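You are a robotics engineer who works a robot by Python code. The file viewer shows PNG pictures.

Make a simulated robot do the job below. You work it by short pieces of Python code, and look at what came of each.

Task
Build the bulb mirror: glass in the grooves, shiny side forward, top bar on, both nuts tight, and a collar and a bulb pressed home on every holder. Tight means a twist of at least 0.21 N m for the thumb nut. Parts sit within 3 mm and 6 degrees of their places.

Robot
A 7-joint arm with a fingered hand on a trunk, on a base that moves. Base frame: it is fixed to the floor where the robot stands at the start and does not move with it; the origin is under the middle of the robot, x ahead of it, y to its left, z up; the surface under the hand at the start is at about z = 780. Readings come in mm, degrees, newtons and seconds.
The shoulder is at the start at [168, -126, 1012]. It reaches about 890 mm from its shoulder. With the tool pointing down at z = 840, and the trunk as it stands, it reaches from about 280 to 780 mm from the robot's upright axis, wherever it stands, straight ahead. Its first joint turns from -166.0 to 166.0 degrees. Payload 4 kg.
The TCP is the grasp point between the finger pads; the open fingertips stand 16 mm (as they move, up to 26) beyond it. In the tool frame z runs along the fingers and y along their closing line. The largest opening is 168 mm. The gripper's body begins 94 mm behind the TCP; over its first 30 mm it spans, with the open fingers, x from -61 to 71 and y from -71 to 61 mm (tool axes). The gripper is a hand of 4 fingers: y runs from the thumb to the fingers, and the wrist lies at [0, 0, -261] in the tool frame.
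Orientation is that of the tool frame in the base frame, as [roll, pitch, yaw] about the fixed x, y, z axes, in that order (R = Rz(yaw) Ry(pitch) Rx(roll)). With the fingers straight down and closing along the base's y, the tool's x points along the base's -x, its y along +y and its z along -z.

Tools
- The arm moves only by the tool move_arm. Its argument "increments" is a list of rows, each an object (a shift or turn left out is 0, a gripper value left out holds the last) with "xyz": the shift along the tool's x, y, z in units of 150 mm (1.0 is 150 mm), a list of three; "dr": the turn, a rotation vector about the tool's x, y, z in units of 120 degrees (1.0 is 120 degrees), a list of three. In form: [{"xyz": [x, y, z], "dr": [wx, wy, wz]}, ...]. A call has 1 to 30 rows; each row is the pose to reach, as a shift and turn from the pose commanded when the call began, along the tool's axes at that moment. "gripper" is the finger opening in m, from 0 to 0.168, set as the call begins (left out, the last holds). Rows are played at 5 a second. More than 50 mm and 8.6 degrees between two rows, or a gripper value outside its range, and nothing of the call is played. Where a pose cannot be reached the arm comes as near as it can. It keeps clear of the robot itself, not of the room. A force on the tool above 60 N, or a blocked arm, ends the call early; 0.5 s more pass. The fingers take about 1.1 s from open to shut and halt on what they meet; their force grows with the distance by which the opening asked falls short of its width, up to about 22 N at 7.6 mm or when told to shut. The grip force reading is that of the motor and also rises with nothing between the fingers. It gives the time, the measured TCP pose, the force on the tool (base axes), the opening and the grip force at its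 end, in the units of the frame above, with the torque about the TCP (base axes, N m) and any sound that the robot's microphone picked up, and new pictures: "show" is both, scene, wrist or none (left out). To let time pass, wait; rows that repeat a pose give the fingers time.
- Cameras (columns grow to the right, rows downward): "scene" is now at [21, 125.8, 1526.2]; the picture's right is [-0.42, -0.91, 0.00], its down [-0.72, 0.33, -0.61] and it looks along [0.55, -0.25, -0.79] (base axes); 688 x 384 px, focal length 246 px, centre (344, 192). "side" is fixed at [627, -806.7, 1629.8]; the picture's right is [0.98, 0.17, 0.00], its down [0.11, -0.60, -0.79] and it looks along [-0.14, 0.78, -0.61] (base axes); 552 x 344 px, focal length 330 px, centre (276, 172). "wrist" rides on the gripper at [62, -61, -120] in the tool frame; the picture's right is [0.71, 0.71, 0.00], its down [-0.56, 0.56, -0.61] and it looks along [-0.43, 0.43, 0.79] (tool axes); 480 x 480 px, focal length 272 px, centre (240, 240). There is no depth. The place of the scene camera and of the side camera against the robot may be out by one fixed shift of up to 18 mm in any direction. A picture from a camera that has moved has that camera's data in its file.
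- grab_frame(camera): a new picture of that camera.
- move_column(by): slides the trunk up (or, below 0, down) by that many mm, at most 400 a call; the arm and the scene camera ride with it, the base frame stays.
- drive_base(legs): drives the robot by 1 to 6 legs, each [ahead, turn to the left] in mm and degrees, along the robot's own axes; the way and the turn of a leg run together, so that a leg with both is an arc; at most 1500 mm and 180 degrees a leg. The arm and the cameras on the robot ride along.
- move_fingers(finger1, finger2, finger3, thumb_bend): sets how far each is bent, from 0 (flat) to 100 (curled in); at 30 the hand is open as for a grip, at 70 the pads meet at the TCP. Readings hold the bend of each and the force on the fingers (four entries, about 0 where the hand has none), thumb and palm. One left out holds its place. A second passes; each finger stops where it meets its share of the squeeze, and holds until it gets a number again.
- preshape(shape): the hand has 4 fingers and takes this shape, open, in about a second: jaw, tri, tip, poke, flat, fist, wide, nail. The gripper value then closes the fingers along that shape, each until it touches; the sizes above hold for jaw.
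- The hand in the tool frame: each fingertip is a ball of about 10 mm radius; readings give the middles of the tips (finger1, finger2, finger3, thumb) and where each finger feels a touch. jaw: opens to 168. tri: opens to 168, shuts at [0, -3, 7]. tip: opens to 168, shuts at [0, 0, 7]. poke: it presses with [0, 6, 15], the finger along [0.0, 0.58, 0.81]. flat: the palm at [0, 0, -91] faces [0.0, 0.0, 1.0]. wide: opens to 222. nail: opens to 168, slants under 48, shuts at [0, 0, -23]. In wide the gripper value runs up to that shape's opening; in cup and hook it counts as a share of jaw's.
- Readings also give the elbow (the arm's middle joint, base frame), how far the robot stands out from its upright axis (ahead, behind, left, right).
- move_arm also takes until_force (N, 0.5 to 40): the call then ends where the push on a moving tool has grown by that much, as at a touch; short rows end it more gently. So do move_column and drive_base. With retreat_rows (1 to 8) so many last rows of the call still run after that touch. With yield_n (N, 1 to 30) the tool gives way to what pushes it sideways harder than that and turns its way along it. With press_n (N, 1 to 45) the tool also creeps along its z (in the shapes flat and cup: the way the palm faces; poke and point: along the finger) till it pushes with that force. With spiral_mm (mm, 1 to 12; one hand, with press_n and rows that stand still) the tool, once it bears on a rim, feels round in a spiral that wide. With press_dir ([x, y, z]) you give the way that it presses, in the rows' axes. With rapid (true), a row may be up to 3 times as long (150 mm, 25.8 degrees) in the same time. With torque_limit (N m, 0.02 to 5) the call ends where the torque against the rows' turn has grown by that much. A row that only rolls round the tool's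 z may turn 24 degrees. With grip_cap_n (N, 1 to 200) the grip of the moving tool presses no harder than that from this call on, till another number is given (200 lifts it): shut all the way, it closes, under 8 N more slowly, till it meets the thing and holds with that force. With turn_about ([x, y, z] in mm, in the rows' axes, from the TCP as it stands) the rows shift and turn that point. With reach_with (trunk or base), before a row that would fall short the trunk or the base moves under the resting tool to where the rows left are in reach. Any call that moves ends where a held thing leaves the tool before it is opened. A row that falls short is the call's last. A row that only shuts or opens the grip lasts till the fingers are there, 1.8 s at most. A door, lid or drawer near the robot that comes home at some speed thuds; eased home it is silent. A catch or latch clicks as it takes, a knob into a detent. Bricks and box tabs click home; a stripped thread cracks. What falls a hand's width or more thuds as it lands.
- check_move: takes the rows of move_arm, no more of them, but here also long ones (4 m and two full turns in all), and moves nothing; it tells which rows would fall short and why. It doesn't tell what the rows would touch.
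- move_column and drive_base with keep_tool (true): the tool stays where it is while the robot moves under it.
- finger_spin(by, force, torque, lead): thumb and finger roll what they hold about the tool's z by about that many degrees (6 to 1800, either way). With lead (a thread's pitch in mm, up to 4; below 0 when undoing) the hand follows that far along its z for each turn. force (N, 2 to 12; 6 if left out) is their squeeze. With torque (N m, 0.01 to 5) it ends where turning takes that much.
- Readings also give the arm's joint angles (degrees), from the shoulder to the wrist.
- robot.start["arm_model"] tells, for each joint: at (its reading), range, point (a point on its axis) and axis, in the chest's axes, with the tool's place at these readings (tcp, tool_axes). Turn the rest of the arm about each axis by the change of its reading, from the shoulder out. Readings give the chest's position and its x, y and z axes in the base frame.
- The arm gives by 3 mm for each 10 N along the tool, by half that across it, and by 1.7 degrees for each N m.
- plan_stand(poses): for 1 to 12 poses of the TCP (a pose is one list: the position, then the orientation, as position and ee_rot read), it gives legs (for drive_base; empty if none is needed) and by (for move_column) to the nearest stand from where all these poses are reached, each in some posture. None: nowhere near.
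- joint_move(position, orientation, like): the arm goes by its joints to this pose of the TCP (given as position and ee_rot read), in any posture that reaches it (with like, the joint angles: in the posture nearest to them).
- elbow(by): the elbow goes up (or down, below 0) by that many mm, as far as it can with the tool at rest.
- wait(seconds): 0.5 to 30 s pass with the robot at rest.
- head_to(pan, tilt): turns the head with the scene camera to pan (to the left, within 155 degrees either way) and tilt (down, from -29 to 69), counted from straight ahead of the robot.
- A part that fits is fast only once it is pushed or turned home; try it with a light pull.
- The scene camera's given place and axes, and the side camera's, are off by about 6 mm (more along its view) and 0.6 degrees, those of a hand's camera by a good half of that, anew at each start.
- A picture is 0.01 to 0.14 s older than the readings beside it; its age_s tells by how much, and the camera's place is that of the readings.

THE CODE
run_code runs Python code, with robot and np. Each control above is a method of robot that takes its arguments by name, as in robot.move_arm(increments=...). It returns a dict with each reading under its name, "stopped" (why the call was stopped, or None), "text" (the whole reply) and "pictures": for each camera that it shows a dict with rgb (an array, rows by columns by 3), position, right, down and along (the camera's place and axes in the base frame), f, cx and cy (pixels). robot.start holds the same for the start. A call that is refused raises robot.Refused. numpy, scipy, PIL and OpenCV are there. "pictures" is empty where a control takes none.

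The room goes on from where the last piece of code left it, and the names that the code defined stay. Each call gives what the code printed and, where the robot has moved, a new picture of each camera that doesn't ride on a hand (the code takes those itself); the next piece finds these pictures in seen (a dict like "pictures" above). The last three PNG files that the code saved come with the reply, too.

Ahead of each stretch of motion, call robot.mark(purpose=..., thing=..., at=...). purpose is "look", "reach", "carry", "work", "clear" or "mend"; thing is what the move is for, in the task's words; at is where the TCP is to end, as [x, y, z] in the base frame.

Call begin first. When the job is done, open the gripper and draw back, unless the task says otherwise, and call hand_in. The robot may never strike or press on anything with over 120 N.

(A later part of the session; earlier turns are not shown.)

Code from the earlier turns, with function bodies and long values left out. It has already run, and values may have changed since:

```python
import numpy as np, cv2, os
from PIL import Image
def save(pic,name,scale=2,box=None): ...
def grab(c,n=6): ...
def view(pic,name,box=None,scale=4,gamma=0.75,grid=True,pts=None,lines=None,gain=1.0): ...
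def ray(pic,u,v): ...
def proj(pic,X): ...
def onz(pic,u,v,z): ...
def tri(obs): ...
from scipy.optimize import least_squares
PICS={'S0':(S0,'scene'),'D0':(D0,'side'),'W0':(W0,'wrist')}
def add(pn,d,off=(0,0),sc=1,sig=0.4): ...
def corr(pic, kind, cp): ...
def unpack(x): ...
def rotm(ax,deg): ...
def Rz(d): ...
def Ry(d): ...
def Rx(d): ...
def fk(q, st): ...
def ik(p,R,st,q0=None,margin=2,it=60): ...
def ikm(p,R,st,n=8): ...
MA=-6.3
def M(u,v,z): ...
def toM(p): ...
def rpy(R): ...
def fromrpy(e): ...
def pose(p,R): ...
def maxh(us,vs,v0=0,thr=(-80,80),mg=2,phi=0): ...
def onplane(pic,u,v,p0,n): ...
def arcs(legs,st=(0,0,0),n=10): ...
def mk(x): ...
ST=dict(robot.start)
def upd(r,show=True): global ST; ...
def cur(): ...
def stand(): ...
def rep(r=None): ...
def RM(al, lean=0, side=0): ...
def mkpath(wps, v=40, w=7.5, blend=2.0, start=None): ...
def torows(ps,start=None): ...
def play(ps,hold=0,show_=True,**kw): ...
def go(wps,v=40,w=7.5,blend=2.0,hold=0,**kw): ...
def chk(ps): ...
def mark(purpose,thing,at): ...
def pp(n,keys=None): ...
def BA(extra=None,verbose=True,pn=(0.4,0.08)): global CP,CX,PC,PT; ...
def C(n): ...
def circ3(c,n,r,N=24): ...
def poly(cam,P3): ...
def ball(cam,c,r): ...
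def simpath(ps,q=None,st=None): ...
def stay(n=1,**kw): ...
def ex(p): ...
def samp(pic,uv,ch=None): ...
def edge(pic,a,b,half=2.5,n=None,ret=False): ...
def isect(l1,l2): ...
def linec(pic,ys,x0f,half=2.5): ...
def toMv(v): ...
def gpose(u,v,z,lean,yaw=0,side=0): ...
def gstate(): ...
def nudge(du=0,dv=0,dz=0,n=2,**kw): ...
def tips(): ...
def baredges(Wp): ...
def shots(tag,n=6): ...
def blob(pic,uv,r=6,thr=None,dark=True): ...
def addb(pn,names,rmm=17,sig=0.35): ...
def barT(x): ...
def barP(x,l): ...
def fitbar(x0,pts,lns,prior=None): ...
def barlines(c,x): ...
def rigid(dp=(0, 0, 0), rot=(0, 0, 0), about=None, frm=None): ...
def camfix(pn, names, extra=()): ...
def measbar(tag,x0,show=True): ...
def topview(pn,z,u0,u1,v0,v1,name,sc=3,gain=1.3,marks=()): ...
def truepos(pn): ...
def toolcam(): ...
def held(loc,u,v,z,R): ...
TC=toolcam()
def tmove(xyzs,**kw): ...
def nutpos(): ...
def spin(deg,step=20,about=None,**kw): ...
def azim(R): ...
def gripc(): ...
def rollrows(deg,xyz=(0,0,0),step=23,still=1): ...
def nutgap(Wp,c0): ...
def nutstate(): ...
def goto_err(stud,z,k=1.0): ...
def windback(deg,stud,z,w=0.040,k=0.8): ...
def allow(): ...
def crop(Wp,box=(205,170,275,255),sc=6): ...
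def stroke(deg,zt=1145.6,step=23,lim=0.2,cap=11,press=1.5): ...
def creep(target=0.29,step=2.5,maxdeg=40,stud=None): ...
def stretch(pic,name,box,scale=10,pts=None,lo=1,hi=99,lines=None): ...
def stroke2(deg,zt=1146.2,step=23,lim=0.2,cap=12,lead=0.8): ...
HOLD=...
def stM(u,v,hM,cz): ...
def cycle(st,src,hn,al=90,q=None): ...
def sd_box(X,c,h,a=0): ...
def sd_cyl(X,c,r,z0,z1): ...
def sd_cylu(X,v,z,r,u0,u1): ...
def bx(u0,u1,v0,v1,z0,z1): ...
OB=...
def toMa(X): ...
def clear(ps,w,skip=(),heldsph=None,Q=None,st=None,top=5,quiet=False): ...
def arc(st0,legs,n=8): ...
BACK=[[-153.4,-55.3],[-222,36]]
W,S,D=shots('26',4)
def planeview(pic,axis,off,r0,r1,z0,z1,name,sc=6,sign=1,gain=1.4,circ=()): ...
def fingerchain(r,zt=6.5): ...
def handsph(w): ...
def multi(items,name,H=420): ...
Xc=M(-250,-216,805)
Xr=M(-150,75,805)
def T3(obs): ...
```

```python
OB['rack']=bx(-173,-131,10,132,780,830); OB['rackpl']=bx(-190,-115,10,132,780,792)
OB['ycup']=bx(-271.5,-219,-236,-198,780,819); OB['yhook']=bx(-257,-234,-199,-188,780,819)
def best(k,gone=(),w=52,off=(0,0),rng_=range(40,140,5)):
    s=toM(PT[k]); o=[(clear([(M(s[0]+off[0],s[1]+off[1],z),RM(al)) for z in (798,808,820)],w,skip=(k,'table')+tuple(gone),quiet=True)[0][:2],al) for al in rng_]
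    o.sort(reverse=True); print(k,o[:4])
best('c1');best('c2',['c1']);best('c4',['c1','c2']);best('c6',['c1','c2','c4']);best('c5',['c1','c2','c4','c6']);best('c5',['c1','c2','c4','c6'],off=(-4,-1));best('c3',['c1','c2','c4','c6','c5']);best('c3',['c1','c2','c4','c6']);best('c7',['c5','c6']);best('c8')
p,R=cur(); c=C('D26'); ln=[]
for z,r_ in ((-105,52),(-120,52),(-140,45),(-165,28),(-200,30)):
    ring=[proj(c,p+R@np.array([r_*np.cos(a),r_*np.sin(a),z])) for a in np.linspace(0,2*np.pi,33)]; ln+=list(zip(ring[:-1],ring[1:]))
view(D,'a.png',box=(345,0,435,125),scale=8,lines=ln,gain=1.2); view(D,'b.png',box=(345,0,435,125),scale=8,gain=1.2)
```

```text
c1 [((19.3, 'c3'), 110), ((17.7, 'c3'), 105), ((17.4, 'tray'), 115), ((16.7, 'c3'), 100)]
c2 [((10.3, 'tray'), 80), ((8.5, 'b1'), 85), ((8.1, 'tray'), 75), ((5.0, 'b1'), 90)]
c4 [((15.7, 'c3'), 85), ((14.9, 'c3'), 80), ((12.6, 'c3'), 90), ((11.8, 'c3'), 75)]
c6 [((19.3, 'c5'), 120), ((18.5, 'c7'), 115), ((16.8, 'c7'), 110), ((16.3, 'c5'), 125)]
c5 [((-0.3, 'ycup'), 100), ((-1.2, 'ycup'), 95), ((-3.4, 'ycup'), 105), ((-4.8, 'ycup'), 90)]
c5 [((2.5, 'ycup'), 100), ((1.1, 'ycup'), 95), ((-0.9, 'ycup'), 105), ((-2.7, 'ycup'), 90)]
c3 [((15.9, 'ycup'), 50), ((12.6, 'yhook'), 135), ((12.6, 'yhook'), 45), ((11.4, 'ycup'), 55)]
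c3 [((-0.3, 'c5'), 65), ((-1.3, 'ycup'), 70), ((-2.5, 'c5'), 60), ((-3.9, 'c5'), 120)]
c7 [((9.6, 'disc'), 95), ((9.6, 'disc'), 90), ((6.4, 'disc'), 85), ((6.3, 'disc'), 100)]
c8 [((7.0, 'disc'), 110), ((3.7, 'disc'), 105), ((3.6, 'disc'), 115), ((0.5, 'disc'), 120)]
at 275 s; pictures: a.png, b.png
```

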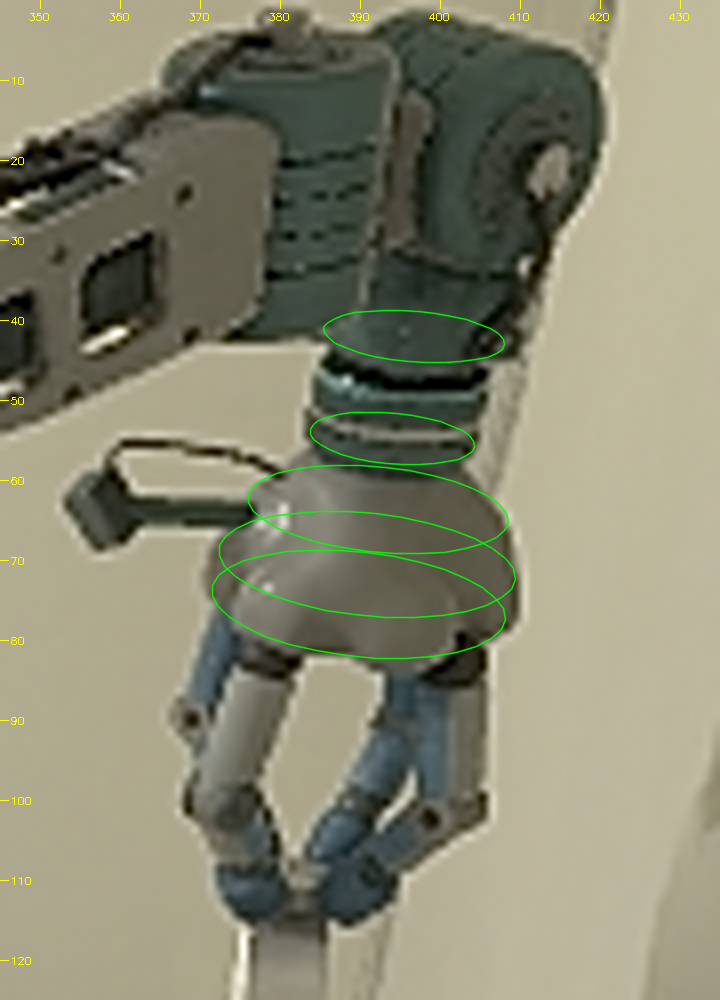

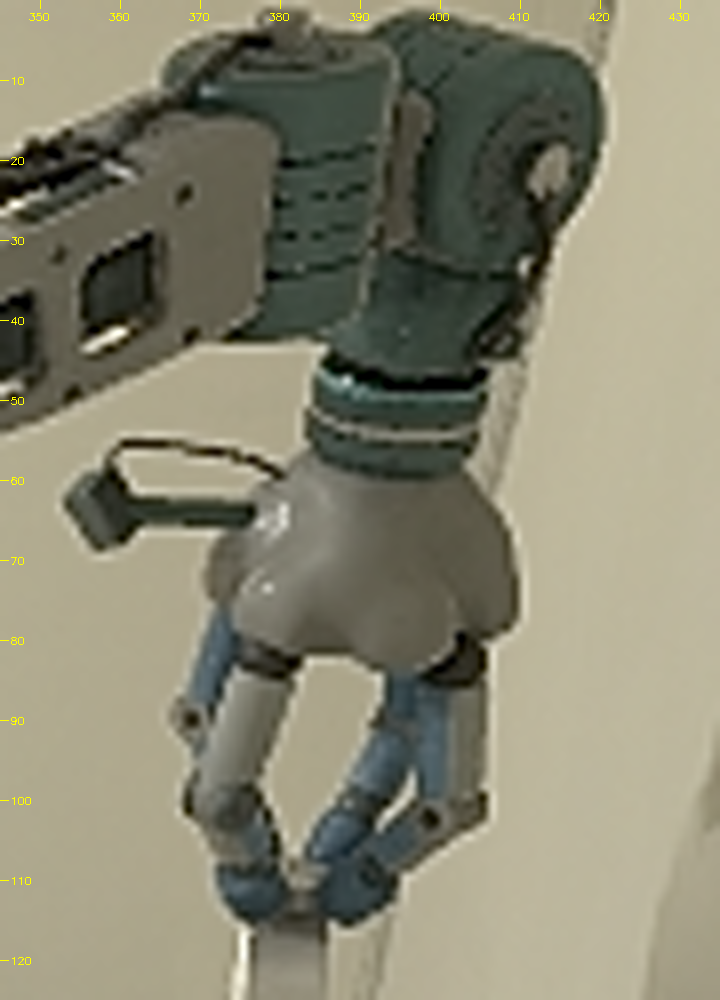

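```python
def handsph(w):
    r=10+w/2; out=[];nm=[]
    for d in ((1,0),(0,1),(-1,0),(0,-1)):
        for rr,z,s in fingerchain(r)+[(39,-108,19),(30,-122,24)]:
            out.append([d[0]*rr,d[1]*rr,z,s]); nm.append('tip' if z>-5 else ('finger' if z>-100 else 'body'))
    for z,s in ((-130,44),(-160,30),(-185,32),(-210,38),(-235,42),(-261,50)): out.append([0,0,z,s]); nm.append('body' if z>-180 else 'wrist')
    for x in ([68,-67,-130,20],[45,-45,-133,10]): out.append(x); nm.append('cam')
    return np.array(out,float),nm
mark('clear','thumb nut',M(-100,110,1190))
p,R=cur(); a=azim(R)
ps=[(p,R),(p+[0,0,1],R)]+mkpath([(M(-3,138,1172),RM(a),12),(M(-100,110,1190),RM(130),30)],start=(p+[0,0,1],R),blend=2)
chk(ps)
play(ps,gripper=0.052,grip_cap_n=200)
W,S,D=shots('27',4)
view(W,'w.png',scale=2,gain=1.1)
```

```text
every row is in reach
fingertips at the last pose, as now bent (base frame): [[700.0, 184.0, 1185.0], [713.0, 161.0, 1185.0], [692.0, 144.0, 1185.0], [673.0, 169.0, 1185.0]]
t 278.8 M [-102.9  108.7 1192.4] rpy [180.0, 0.0, 78.4] F [-0.3, -0.4, 1.2] T [-0.01, -0.03, 0.01] w 52.9 gf 0.0 stop None
   q [-27.4, -4.5, -2.9, 83.0, -0.4, 99.8, 48.7] chest [255.4, -109.6, 1103.8] ff [0.0, 0.1, 0.0, 0.1, 0.1, 0.1]
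   extra {"joints allow a turn about the tool's z of": [140.0, -230.0]}
at 279 s; pictures: scene, side, w.png
```

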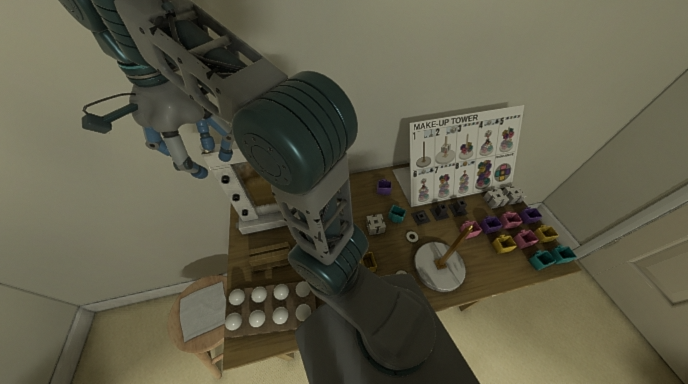

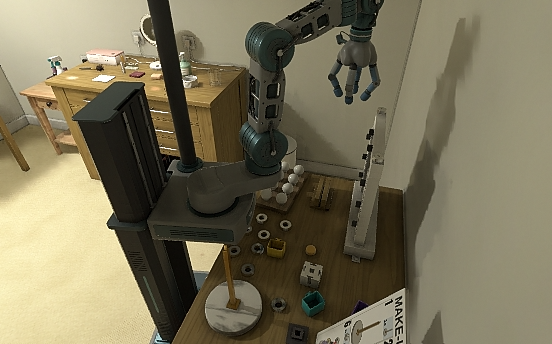

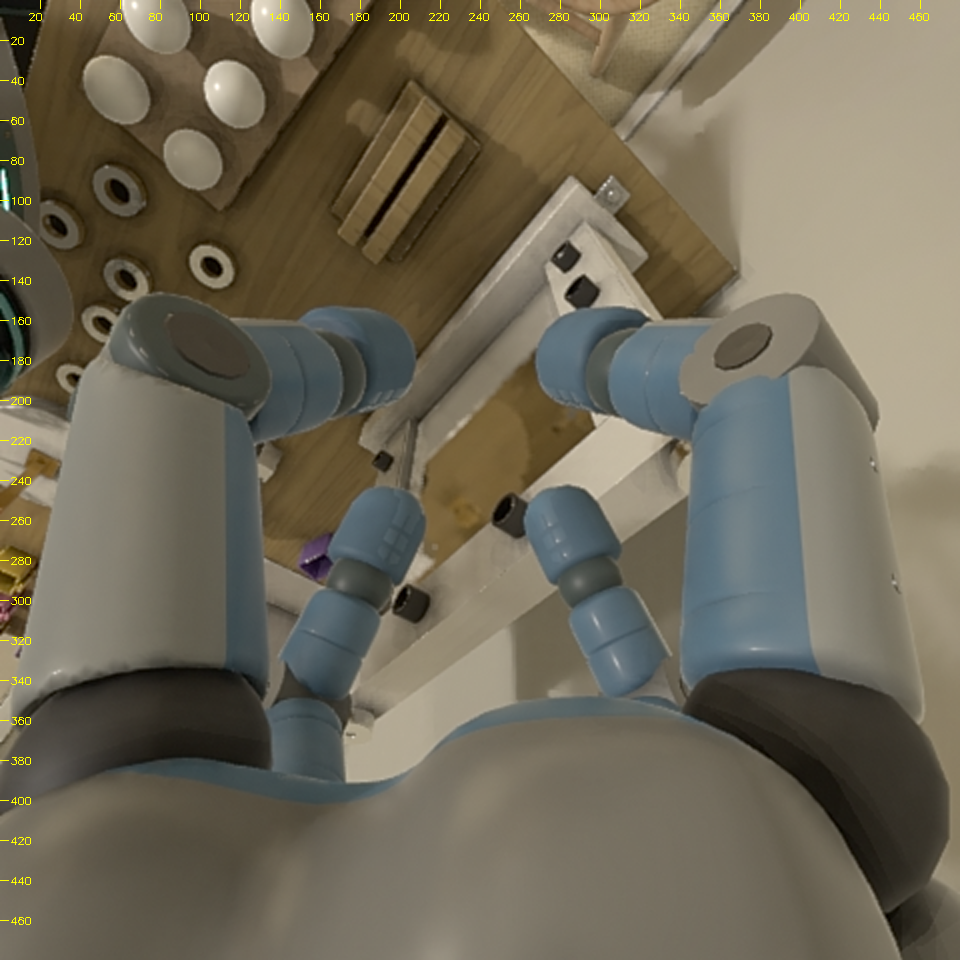

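```python
c=C('W27')
def cylpts(v,z,r,u0,u1):
    out=[]
    for u in (u0,u1):
        ring=[M(u,v+r*np.cos(a),z+r*np.sin(a)) for a in np.linspace(0,2*np.pi,25)]; out+=list(zip(ring[:-1],ring[1:]))
    return out
def boxl(u0,u1,v0,v1,z):
    P=[M(u0,v0,z),M(u1,v0,z),M(u1,v1,z),M(u0,v1,z)]; return [(P[i],P[(i+1)%4]) for i in range(4)]
items=[('W27',M(-25,HOLD[k][0],HOLD[k][1]),25,None,cylpts(*HOLD[k],9.5,-34,-18.5)) for k in ('BL','BR','L2')]+[('S26',M(-25,HOLD[k][0],HOLD[k][1]),25,None,cylpts(*HOLD[k],9.5,-34,-18.5)) for k in ('BL',)]+[('S24',M(-25,HOLD[k][0],HOLD[k][1]),25,None,cylpts(*HOLD[k],9.5,-34,-18.5)) for k in ('BR',)]+[('W27',M(-152,71,825),80,None,boxl(-171,-132,11,131,828))]
multi(items,'a.png')
```

```text
at 279 s; pictures: _t.png, a.png
```

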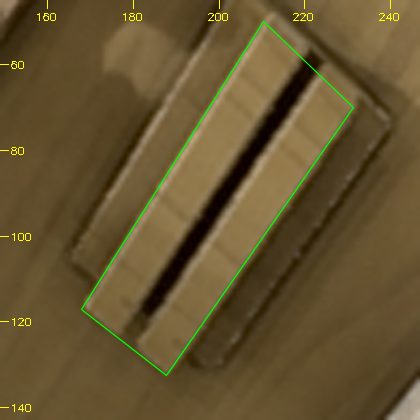

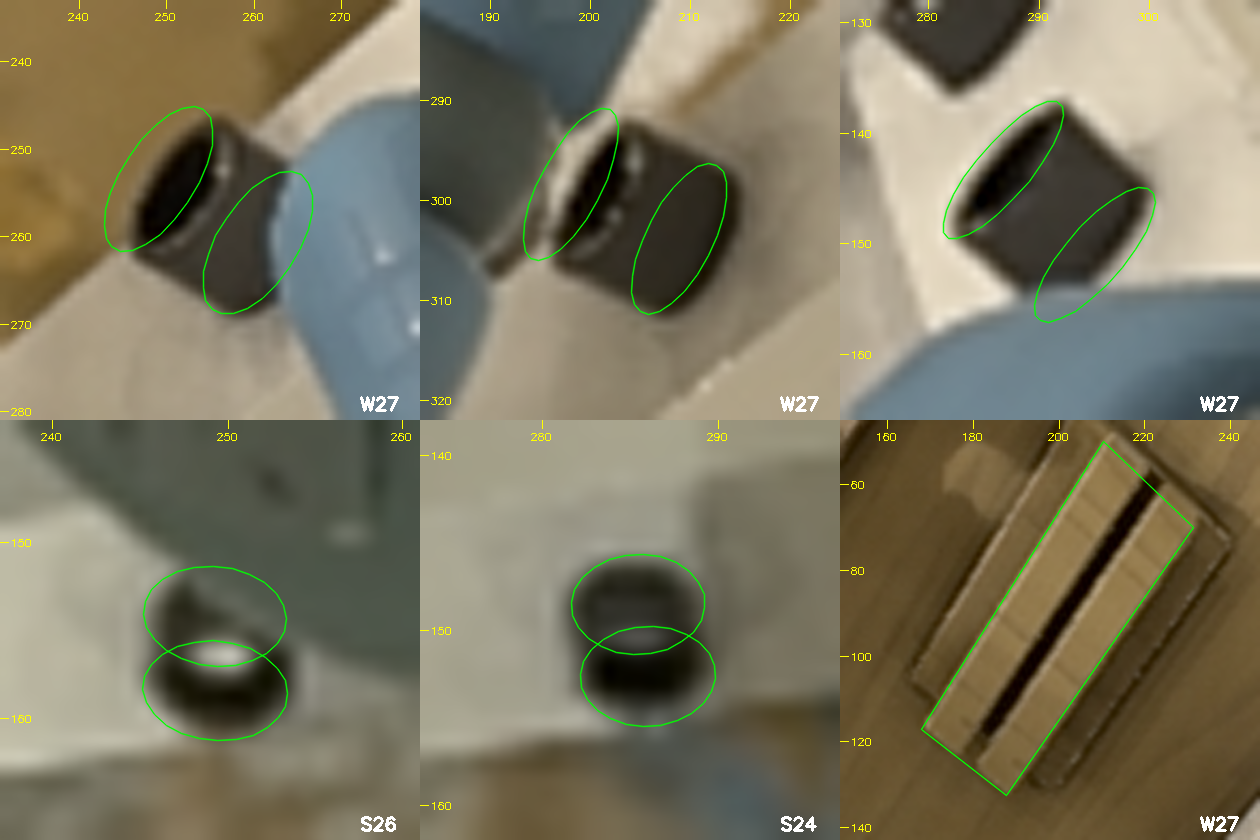

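```python
s=toM(PT['c1'])
mark('reach','collar',M(s[0],s[1],798))
r=upd(robot.drive_base(legs=BACK))
print(r['robot x, y, heading'],toM(np.r_[r['robot x, y, heading'][:2],0]))
```

```text
t 283.7 M [-351.    82.4 1190.9] rpy [-179.8, 0.1, 57.4] F [-0.3, -0.5, 0.1] T [0.04, 0.0, -0.01] w 52.9 gf 0.0 stop None
   q [-27.3, -4.6, -2.6, 82.8, 0.2, 100.0, 48.1] chest [-64.7, 70.1, 1105.1] ff [0.0, 0.0, 0.0, 0.0, 0.0, 0.1]
[-68.0, 73.5, -16.4] [-849.8  -64.9    0. ]
at 284 s; pictures: scene, side
```

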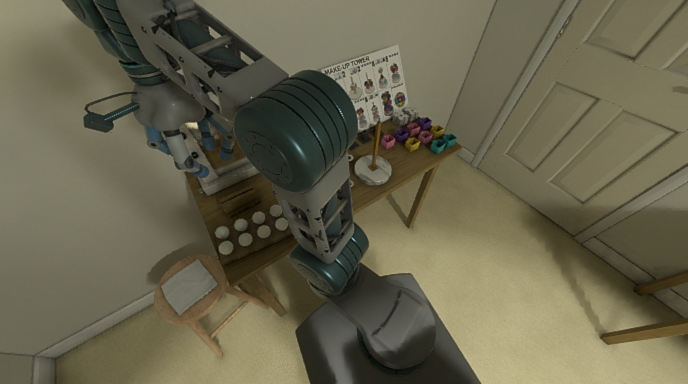

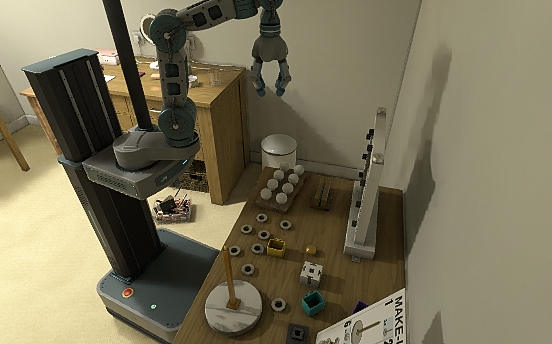

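```python
r=upd(robot.move_column(by=-165))
s=toM(PT['c1'])
wps=[(M(s[0]-5,s[1]+8,880),RM(108),42),(M(s[0],s[1],835),RM(108),25),(M(s[0],s[1],813),RM(108),14)]
ps=mkpath(wps,blend=2); Q=simpath(ps); clear(ps,52,skip=('c1',),Q=Q); print(len(ps),Q[-1].round())
r=chk(ps)
```

```text
t 286.3 M [-351.3   82.9 1028.4] rpy [-179.8, 0.1, 57.4] F [0.2, 0.1, 0.0] T [-0.01, 0.0, 0.0] w 52.9 gf 0.0 stop None
   q [-27.3, -4.6, -2.5, 82.6, 0.3, 100.1, 48.1] chest [-65.0, 69.2, 940.5] ff [0.1, 0.0, 0.1, 0.0, 0.1, 0.1]
clear [(14.8, 'table', 'tip', 11), (24.1, 'tray', 'tip', 11), (25.4, 'c3', 'tip', 11), (30.2, 'c2', 'tip', 11), (32.2, 'b1', 'finger', 11)]
12 [ -8.   0.  16. 103.  -0.  61.  25.   0.]
every row is in reach
fingertips at the last pose, as now bent (base frame): [[548.0, 1.0, 805.0], [558.0, -49.0, 805.0], [508.0, -59.0, 806.0], [499.0, -10.0, 805.0]]
at 286 s; pictures: scene, side
```

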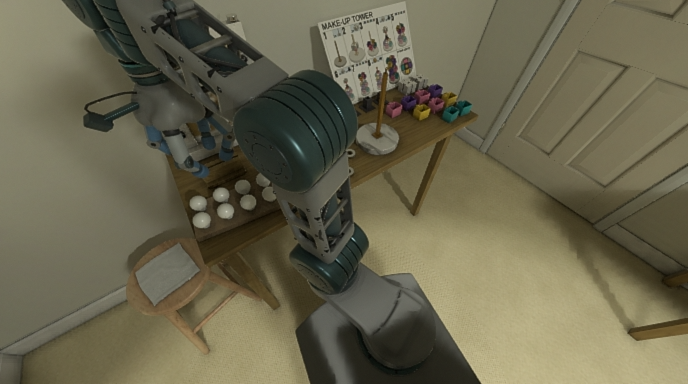

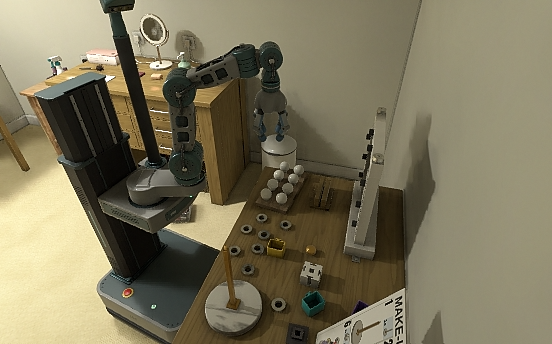

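```python
W,S,D=shots('28',4)
view(W,'w0.png',scale=2,gain=1.1,pts=pp('W28',['b%d'%i for i in range(1,9)]+['c1','c2','c3']))
play(ps,hold=1)
W,S,D=shots('29',4)
c=C('W29')
def ringl(c,u,v,z,r):
    ring=[proj(c,M(u+r*np.cos(a),v+r*np.sin(a),z)) for a in np.linspace(0,2*np.pi,37)]; return list(zip(ring[:-1],ring[1:]))
view(W,'w.png',box=(170,140,310,280),scale=6,gain=1.2,lines=ringl(c,s[0],s[1],789.6,20)+ringl(c,s[0],s[1],789.6,9.5)+ringl(c,s[0],s[1],781.7,20))
view(W,'w2.png',box=(170,140,310,280),scale=6,gain=1.2)
```

```text
t 289.0 M [-247.  -100.8  812.1] rpy [-179.9, -0.2, 56.5] F [0.0, 0.6, -0.9] T [-0.03, 0.01, 0.01] w 52.9 gf 0.0 stop None
   q [-7.6, 0.3, 16.3, 103.2, -0.4, 60.5, 24.9] chest [-65.0, 69.1, 940.5] ff [0.0, 0.0, 0.1, 0.1, 0.0, 0.0]
   extra {"joints allow a turn about the tool's z of": [160.0, -210.0]}
at 289 s; pictures: scene, side, w0.png, w.png, w2.png
```

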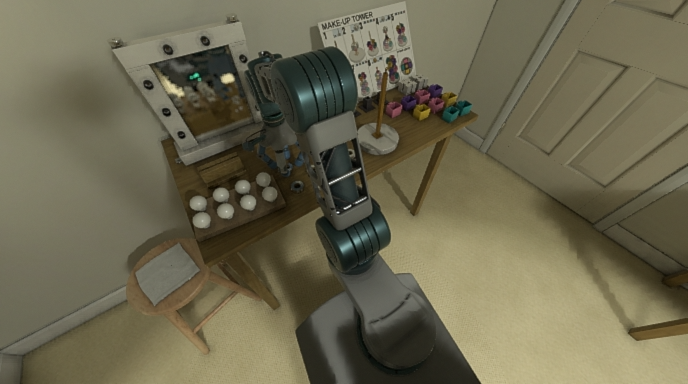

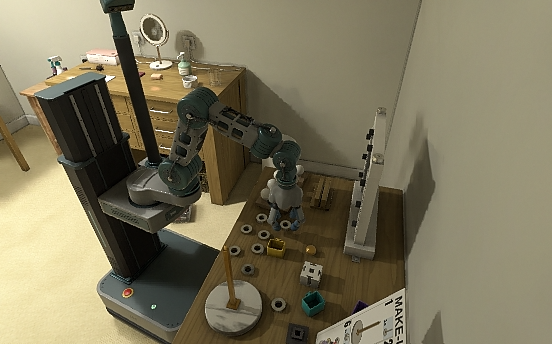

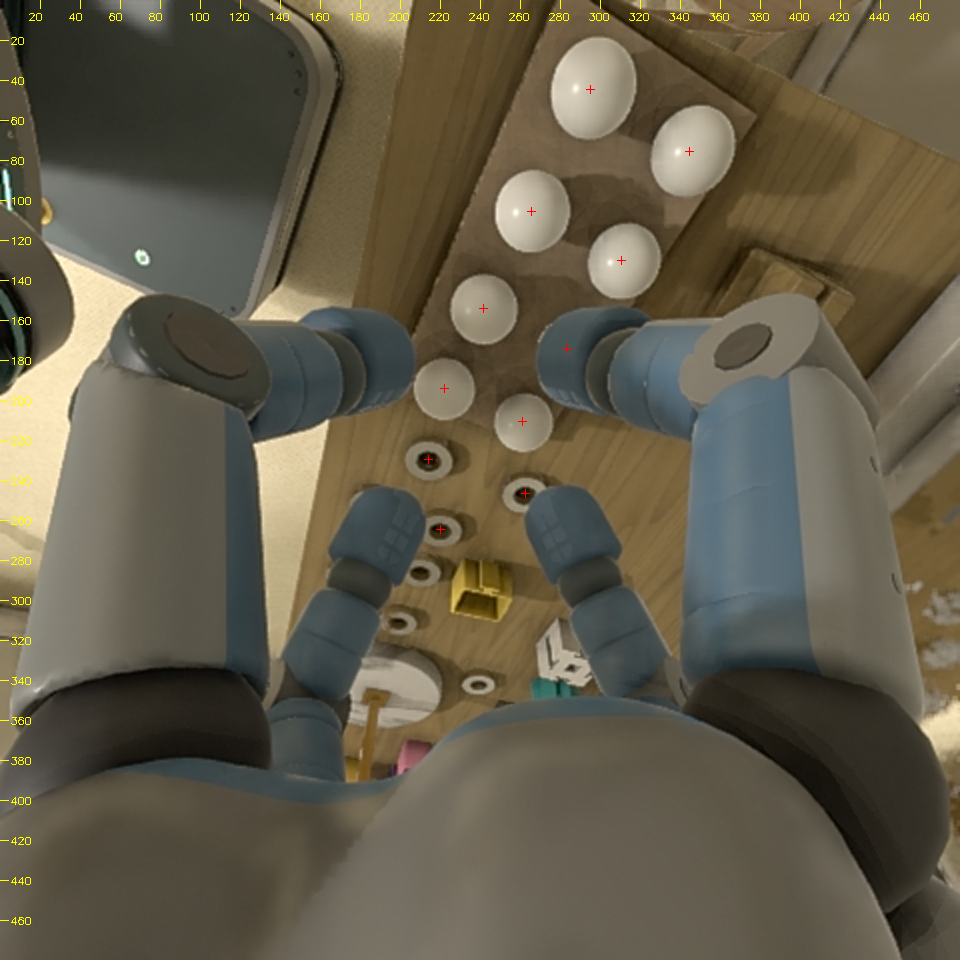

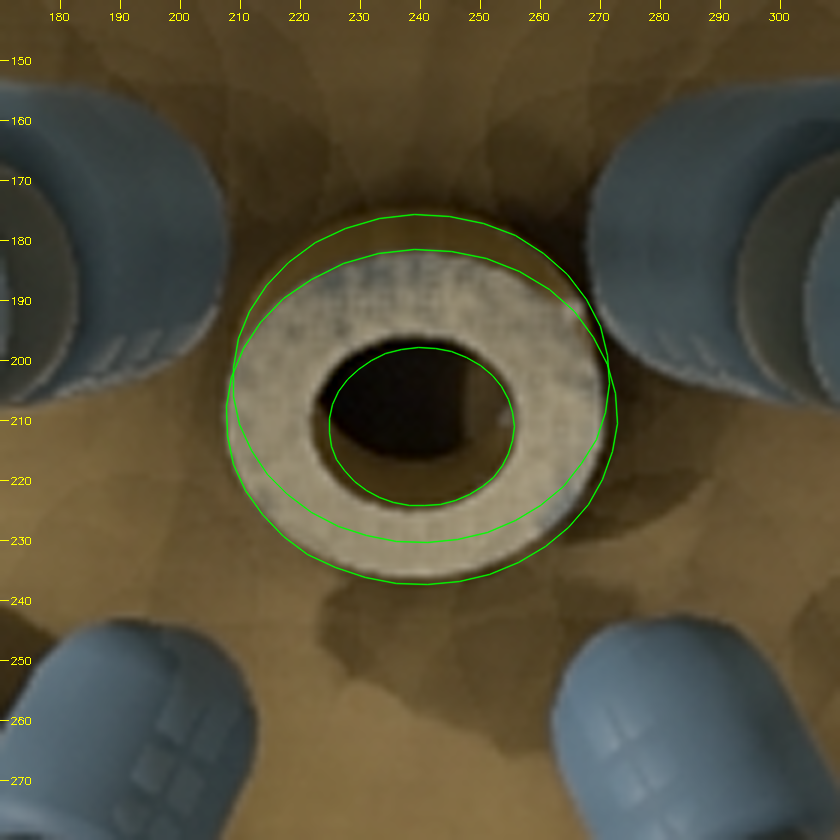

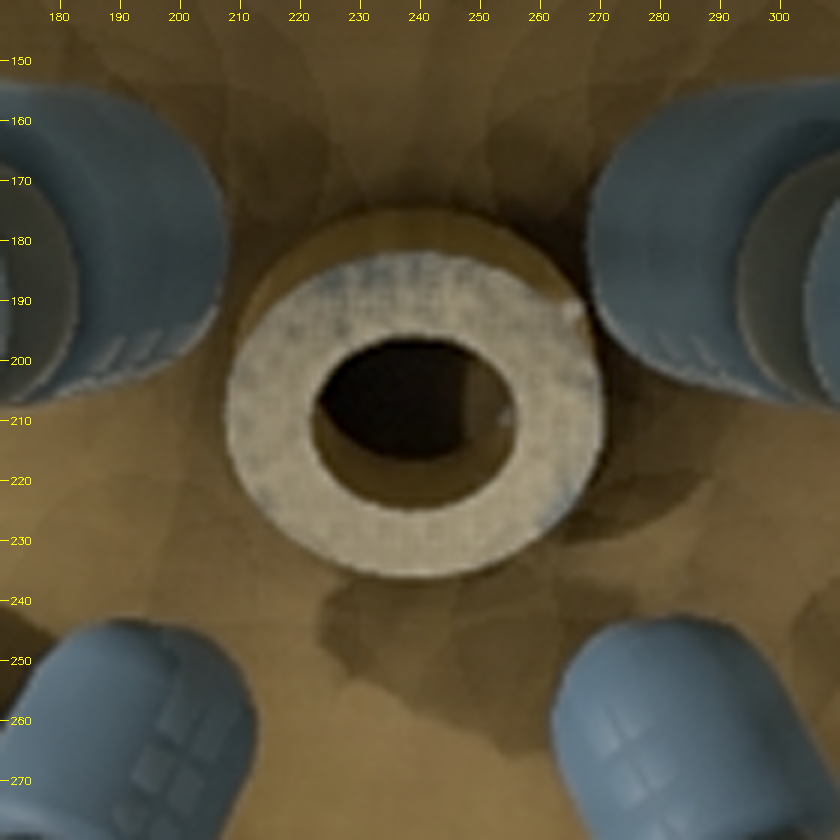

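```python
from scipy.ndimage import map_coordinates,gaussian_filter1d
def circfit(c,pic,X0,n,r,span=3.0,pol=0,angs=None,freer=True,it=2,a1=None):
    # fit a circle (centre in its plane) to the strongest edges near it; pol=+1: brighter outside
    g=np.asarray(pic['rgb'],float).mean(2); n=np.array(n,float)/np.linalg.norm(n); X=np.array(X0,float)
    e1=(c['position']-X) if a1 is None else np.array(a1,float); e1=e1-n*(e1@n); e1/=np.linalg.norm(e1); e2=np.cross(n,e1)
    angs=np.radians(np.arange(0,360,6) if angs is None else np.array(angs))
    for k in range(it):
        ss=np.arange(-span,span+.01,0.1); P=[];Wt_=[]
        for a in angs:
            d=np.cos(a)*e1+np.sin(a)*e2; Y=X+(r+ss)[:,None]*d-c['position']; z=Y@c['along']
            val=map_coordinates(g,[c['cy']+c['f']*(Y@c['down'])/z-0.5,c['cx']+c['f']*(Y@c['right'])/z-0.5],order=3,mode='nearest',prefilter=False)
            gr=np.gradient(gaussian_filter1d(val,2,mode='nearest')); gr=np.abs(gr) if pol==0 else pol*gr
            i=gr.argmax()
            if 1<i<len(ss)-2: P.append([(r+ss[i])*np.cos(a),(r+ss[i])*np.sin(a)]); Wt_.append(gr[i])
        P=np.array(P);Wt_=np.sqrt(np.minimum(np.array(Wt_)/np.median(Wt_),1.5).clip(0))
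        f=lambda x:Wt_*(np.linalg.norm(P-x[:2],axis=1)-(x[2] if freer else r))
        s_=least_squares(f,[0,0,r],loss='cauchy',f_scale=0.25)
        X=X+s_.x[0]*e1+s_.x[1]*e2; r=s_.x[2] if freer else r; span=max(1.5,span*0.6)
    return X,r,float(np.median(np.abs(s_.fun)))
up=np.array([0,0,1.])
for z in (790.7,791.7):
    X,r_,e=circfit(c,W,M(s[0],s[1],z),up,10.4,pol=1); print(toM(X),r_,e)
    X2,r_,e=circfit(c,W,X,up,19.2,pol=-1); print(toM(X2),r_,e)
X3,r_,e=circfit(c,W,np.r_[X2[:2],781.7],up,19.1,span=1.5,pol=-1,angs=range(-40,41,4),freer=False); print(toM(X3),r_,e)
```

```text
[-247.1 -100.3  790.7] 10.484363032976356 0.025001230614511052
[-247.  -100.3  790.7] 19.14216955746786 0.08956614775837414
[-247.2  -99.8  791.7] 10.411072034373632 0.05014440160717611
[-247.2  -99.7  791.7] 19.00598940174915 0.0868251253212218
[-247.   -99.9  781.7] 19.1 0.031249019289838333
at 289 s; pictures: none, as the robot has not moved
```

```python
def descend(cu,cv,z,k=0.7,n=3,uf=3):
    p=toM(cur()[0]); R=cur()[1]; d=Rz(MA)@np.array([k*(cu-p[0]),k*(cv-p[1]),0]); P=cur()[0]
    return play([(P+d*min(1,(i+1)/2)+[0,0,(z-p[2])*(i+1)/n],R) for i in range(n)],until_force=uf)
descend(-247.1,-99.8,797.5,n=4)
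```

```text
t 290.2 M [-245.8 -100.2  798.6] rpy [-179.9, -0.2, 56.5] F [0.0, 0.3, 0.9] T [-0.01, 0.03, 0.01] w 52.9 gf 0.1 stop None
   q [-7.7, 0.3, 17.7, 104.1, -0.4, 58.2, 24.9] chest [-65.1, 69.1, 940.5] ff [0.0, 0.0, 0.0, 0.0, 0.4, 0.1]
   extra {'touch': [None, None, None, [-3.2, -37.3, 18.4]], "joints allow a turn about the tool's z of": [160.0, -210.0]}
at 290 s; pictures: scene, side
```

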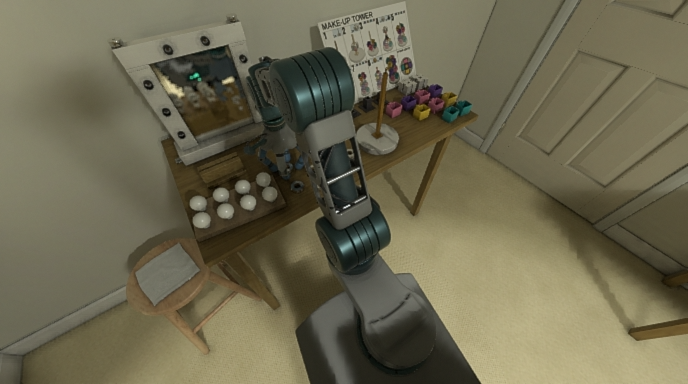

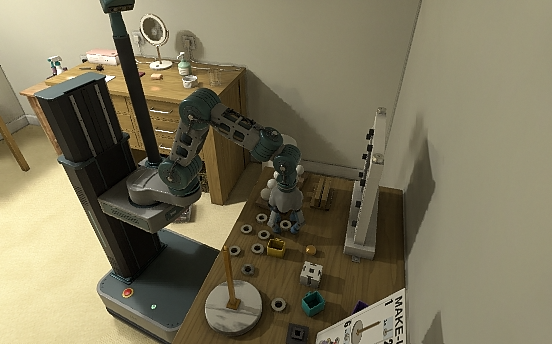

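```python
stay(2,gripper=0.0)
def heldring(Wp=None):
    Wp=Wp or grab('wrist',3); T=dict(TC); T['rgb']=Wp['rgb']; return T
W=grab('wrist',4); T=heldring(W)
zt=toM(cur()[0])[2]-791.7
X,r_,e=circfit(T,T,np.array([0,0,zt]),np.array([0,0,-1.]),10.4,pol=1); print(X,r_,e,zt)
view(W,'w.png',box=(170,150,310,290),scale=6,gain=1.2)
```

```text
t 291.1 M [-246.6 -101.5  798.3] rpy [-179.9, -0.2, 56.5] F [-0.9, 0.6, 2.7] T [0.02, 0.05, 0.01] w 31.5 gf 0.4 stop None
   q [-7.7, 0.3, 17.6, 104.1, -0.4, 58.3, 25.0] chest [-65.2, 69.1, 940.5] ff [1.3, 1.8, 0.5, 0.1, 3.1, 0.0]
   extra {'mean force': [-0.22, -0.25, 0.9], 'touch': [[18.4, 0.2, 8.2], [0.0, 20.7, 8.6], [-18.1, 0.3, 7.8], [-0.3, -20.2, 11.8]], "joints allow a turn about the tool's z of": [160.0, -210.0]}
[-1.3  1.3  6.6] 10.467822756136004 0.012891804438091566 6.599999999999909
at 291 s; pictures: scene, side, w.png
```

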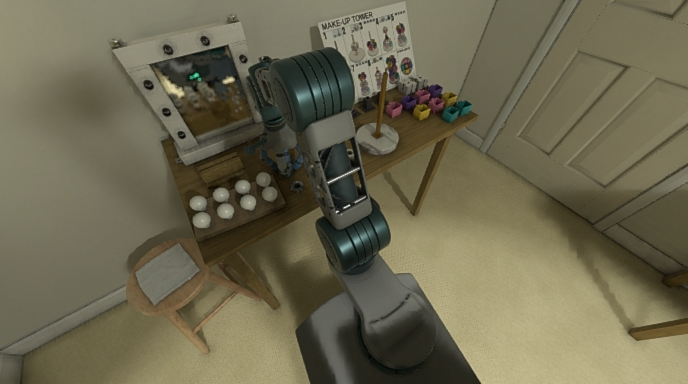

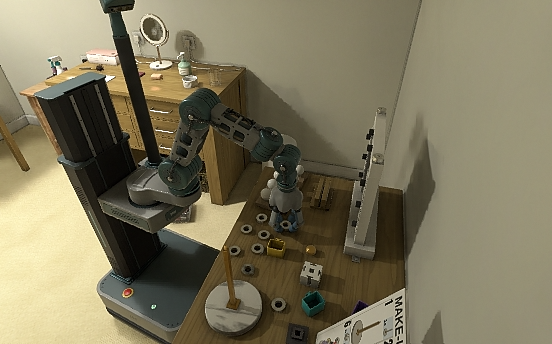

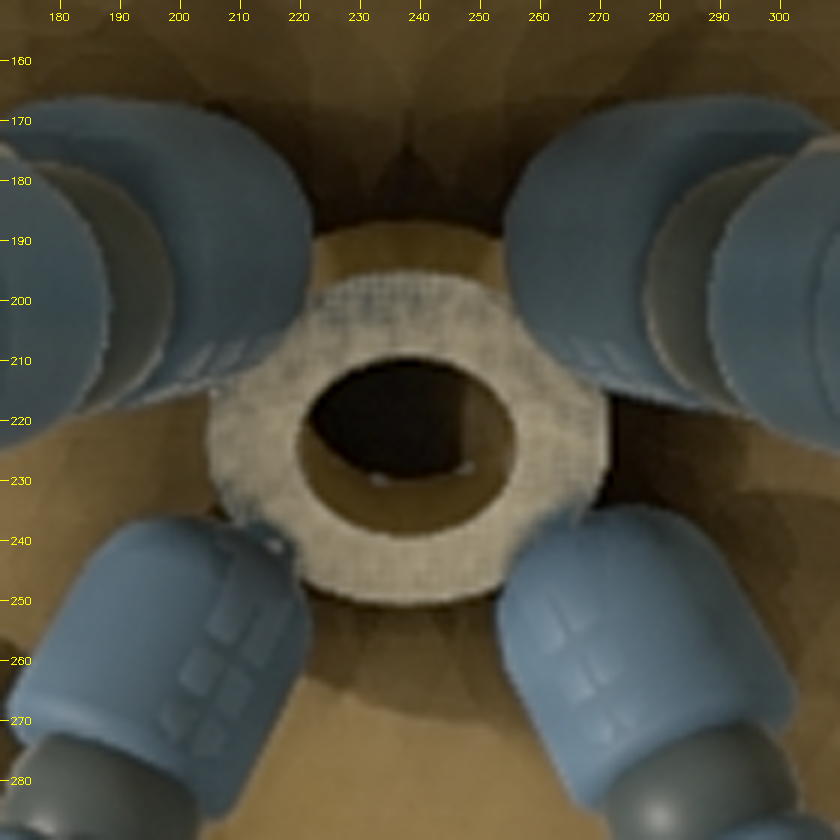

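```python
r=upd(robot.wait(seconds=0.5)); print(r['fingertips'])
```

```text
t 291.6 M [-246.2 -101.5  798.2] rpy [-180.0, -0.2, 56.5] F [0.2, 0.8, 1.9] T [0.0, -0.03, -0.01] w 31.9 gf 15.2 stop None
   q [-7.7, 0.3, 17.6, 104.1, -0.4, 58.2, 24.9] chest [-65.2, 69.1, 940.5] ff [13.2, 13.1, 11.8, 0.0, 13.7, 0.1]
   extra {'mean force': [0.12, -0.03, 1.48], 'touch': [[17.3, -0.2, 7.7], [-0.5, 20.2, 8.2], [-19.1, -0.2, 7.9], [0.2, -16.9, 8.9]]}
[[24.3, 0.2, 6.7], [0.1, 25.5, 6.1], [-25.2, 0.5, 6.1], [0.2, -23.0, 5.9]]
at 292 s; pictures: scene, side
```

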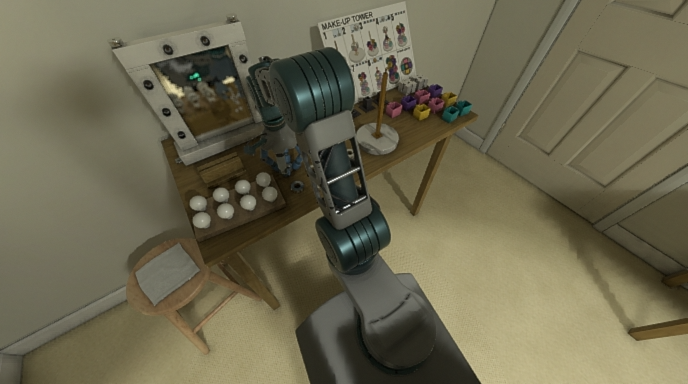

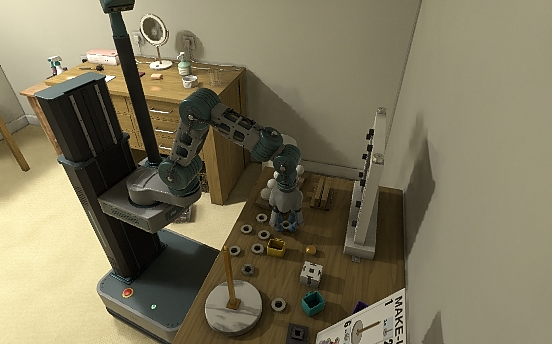

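```python
COL=[[x,y,11.5,5] for x,y in [(14*np.cos(a),14*np.sin(a)) for a in np.linspace(0,2*np.pi,9)[:-1]]]
def carrypath(hn,uend,zl=45,al=90,lean=90,loc=np.zeros(3),via=None,v=40,w=8.0):
    p,R=cur(); m=toM(p); hv,hz=HOLD[hn]; Re=RM(al,lean)
    pe=M(uend,hv,hz)-Re@loc
    wps=[(p+[0,0,14],R,10),(p+[0,0,zl],R,25)]+(via or [])+[(pe-Re[:,2]*25,Re,v,w),(pe,Re,18)]
    return mkpath(wps,v=v,w=w,blend=2.0)
del OB['c1']
ps=carrypath('R1',-115); Q=simpath(ps); clear(ps[2:],32,Q=Q[2:],heldsph=COL,top=7)
with np.printoptions(precision=0,suppress=True,linewidth=150):
    for (p,R),q in zip(ps,Q): print(toM(p),q)
r=chk(ps)
```

```text
clear [(27.4, 'table', 'tip', 0), (32.3, 'tray', 'tip', 0), (38.8, 'b1', 'finger', 0), (39.7, 'c3', 'tip', 0), (43.8, 'c2', 'tip', 0), (44.6, 'yhook', 'finger', 0), (52.1, 'ycup', 'finger', 0)]
[-246. -102.  801.] [ -8.   0.  17. 104.  -0.  58.  25.   0.]
[-246. -102.  809.] [ -8.   0.  17. 103.  -0.  60.  25.   0.]
[-246. -102.  826.] [ -8.   0.  15. 102.  -0.  63.  25.   0.]
[-243. -102.  846.] [ -8.   1.  12. 102.  -2.  63.  26.   0.]
[-235. -104.  864.] [ -7.   2.   7. 106.  -4.  58.  28.   0.]
[-226. -106.  881.] [ -6.   2.   1. 111.  -7.  51.  30.   0.]
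[-217. -107.  898.] [ -5.   3.  -4. 115.  -9.  44.  31.   0.]
[-208. -109.  915.] [ -5.   4.  -8. 120. -10.  36.  32.   0.]
[-199. -111.  931.] [ -4.   4. -12. 124. -12.  28.  33.   0.]
[-190. -113.  948.] [ -3.   5. -15. 129. -13.  19.  33.   0.]
[-181. -115.  965.] [ -3.   5. -17. 133. -14.  10.  34.   0.]
[-172. -117.  982.] [ -3.   5. -18. 136. -14.  -0.  34.   0.]
[-163. -118.  999.] [ -3.   5. -18. 139. -15. -11.  34.   0.]
[-154. -120. 1015.] [ -3.   6. -16. 141. -15. -23.  34.   0.]
[-144. -122. 1031.] [ -4.   6. -13. 142. -16. -34.  34.   0.]
[-131. -123. 1040.] [ -4.   6.  -9. 141. -15. -40.  35.   0.]
[-120. -123. 1041.] [ -5.   6.  -6. 138. -15. -41.  35.   0.]
[-115. -123. 1041.] [ -5.   6.  -5. 137. -15. -41.  35.   0.]
every row is in reach
fingertips at the last pose, as now bent (base frame): [[664.0, -47.0, 1057.0], [660.0, -82.0, 1059.0], [660.0, -81.0, 1022.0], [664.0, -47.0, 1024.0]]
at 292 s; pictures: scene, side
```

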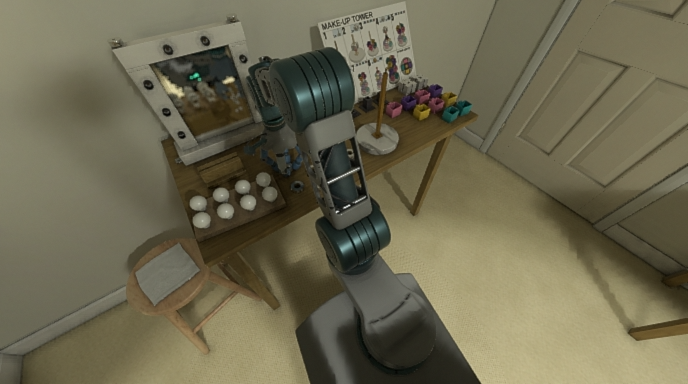

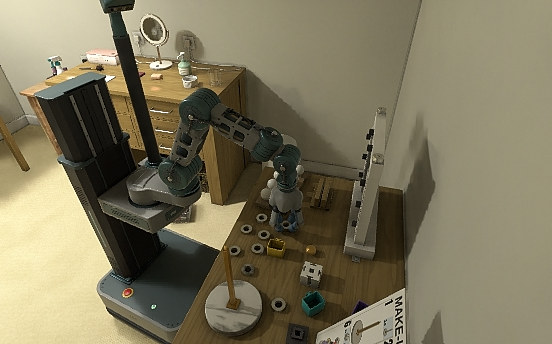

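```python
mark('carry','collar',M(-35,*HOLD['R1']))
ps=carrypath('R1',-108)
play(ps,hold=1)
print(ST['fingertips'])
W,S,D=shots('30',4)
c=C('W30')
def L2p(c,ls): return [(proj(c,a),proj(c,b)) for a,b in ls]
ln=[]
for k in HOLD: ln+=L2p(c,cylpts(*HOLD[k],9,-32.5,-18.5))
view(W,'w.png',scale=2,gain=1.2,lines=ln)
view(W,'w2.png',box=(170,130,310,270),scale=6,gain=1.2,lines=L2p(c,cylpts(*HOLD['R1'],9,-32.5,-18.5)))
```

```text
t 293.9 M [-205.5 -107.7  916.7] rpy [153.3, -19.7, 56.3] F [-1.3, -0.1, 1.1] T [-0.02, 0.01, 0.01] w 14.4 gf 0.0 stop stopped in row 10: the held thing left the tool; the commanded pose is now the measured one
   q [-4.6, 3.3, -7.8, 118.9, -10.1, 36.7, 31.8] chest [-65.5, 69.2, 940.5] ff [0.0, 0.0, 0.0, 0.0, 0.0, 0.0]
   extra {"joints allow a turn about the tool's z of": [140.0, -210.0], 'heard': 'thud', 'stopped in row 10': 'the held thing left the tool; the commanded pose is now the measured one'}
[[15.6, -0.3, 5.4], [0.3, 16.8, 6.9], [-18.4, 0.5, 5.7], [0.6, -16.0, 7.6]]
at 294 s; pictures: scene, side, w.png, w2.png
```

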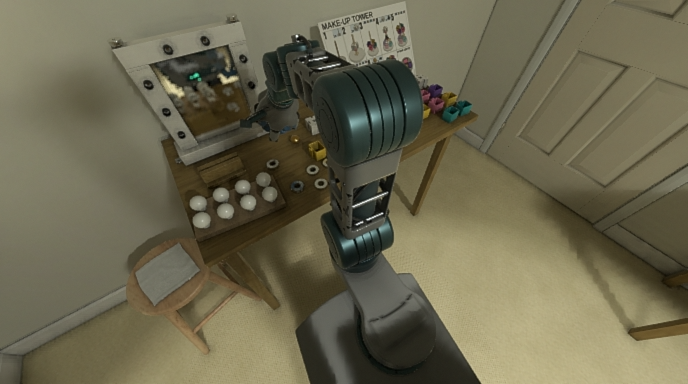

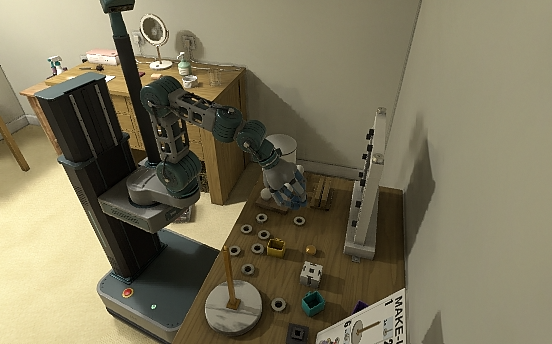

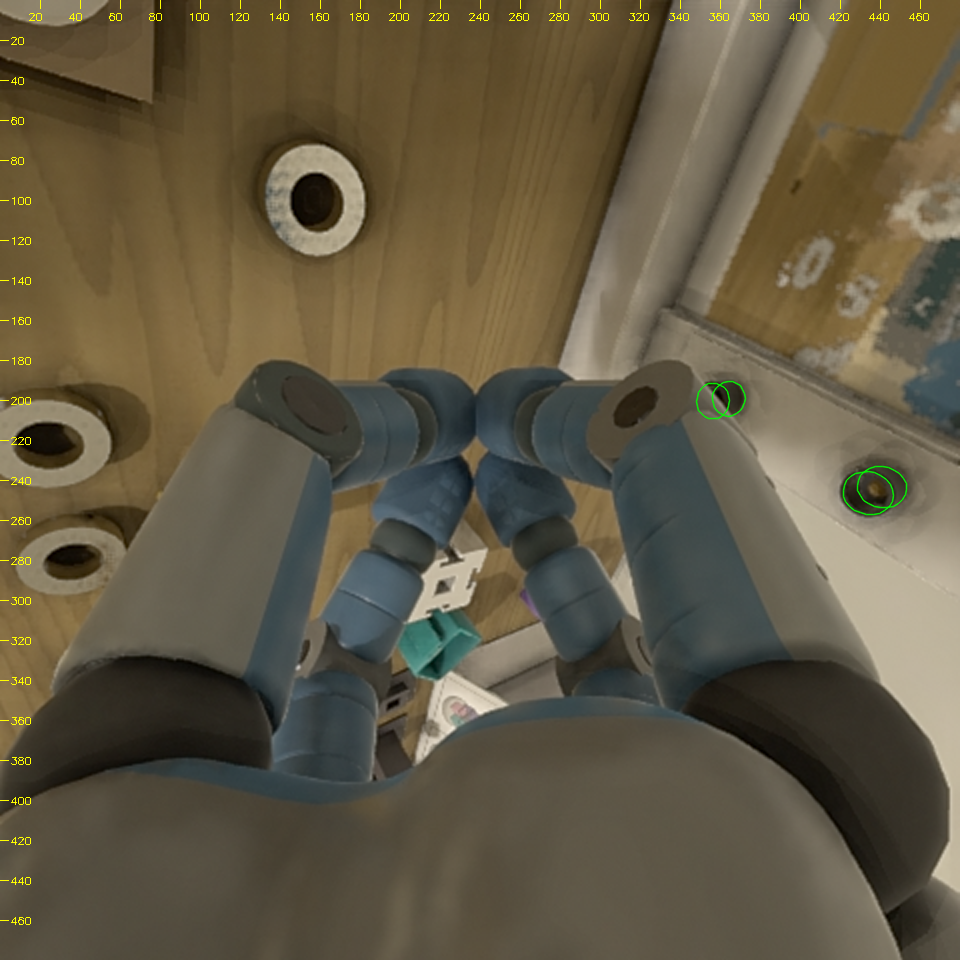

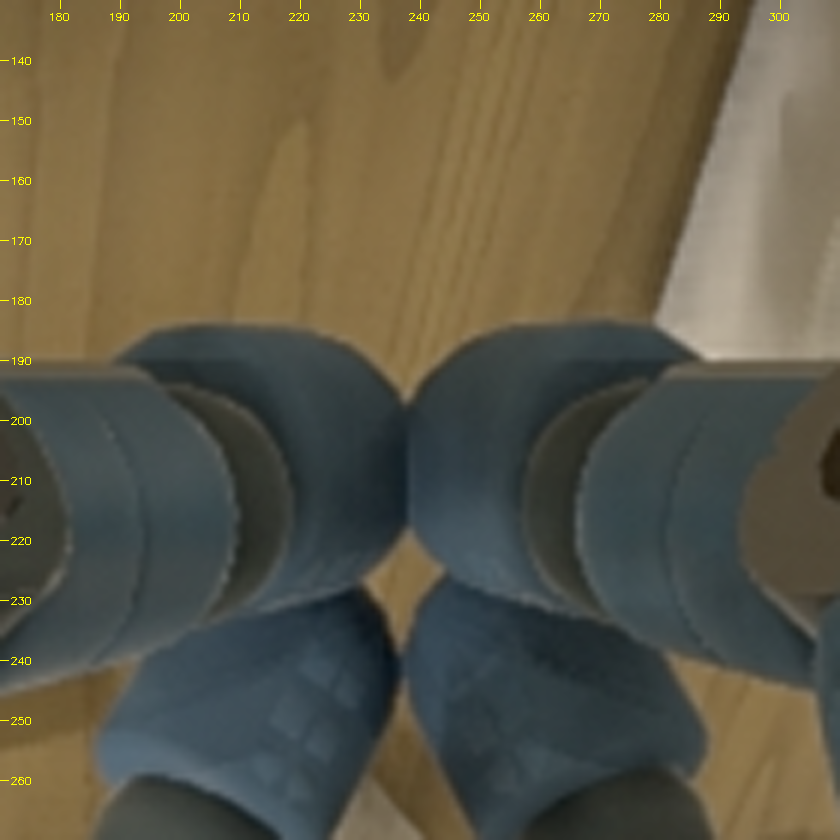

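```python
c=C('W30')
g=onz(c,158,100,791.7); print(toM(g))
X,r_,e=circfit(c,W,g,up,10.4,pol=1); print(toM(X),r_,e)
X2,r_,e=circfit(c,W,X,up,19,pol=-1); print(toM(X2),r_,e)
PT['c1']=X2.copy(); OB['c1']=(lambda c_:(lambda X:sd_cyl(X,c_,19,781,792)))(toM(X2))
ks=['c%d'%i for i in range(1,9)]+['b%d'%i for i in range(1,9)]+['gold','cube']
view(D,'d.png',box=(190,150,400,330),scale=5,pts=pp('D30',ks))
view(S,'s.png',box=(170,110,400,250),scale=5,pts=pp('S30',ks),gain=1.3)
best('c1',w=50,rng_=range(40,140,5))
```

```text
[-206.5  -69.4  791.7]
[-205.9  -70.5  791.7] 10.340889109814734 0.013225684589715908
[-205.8  -70.4  791.7] 19.052639512827852 0.016118098138532943
c1 [((24.0, 'tray'), 65), ((22.9, 'tray'), 60), ((20.8, 'tray'), 70), ((19.5, 'tray'), 55)]
at 294 s; pictures: d.png, s.png
```

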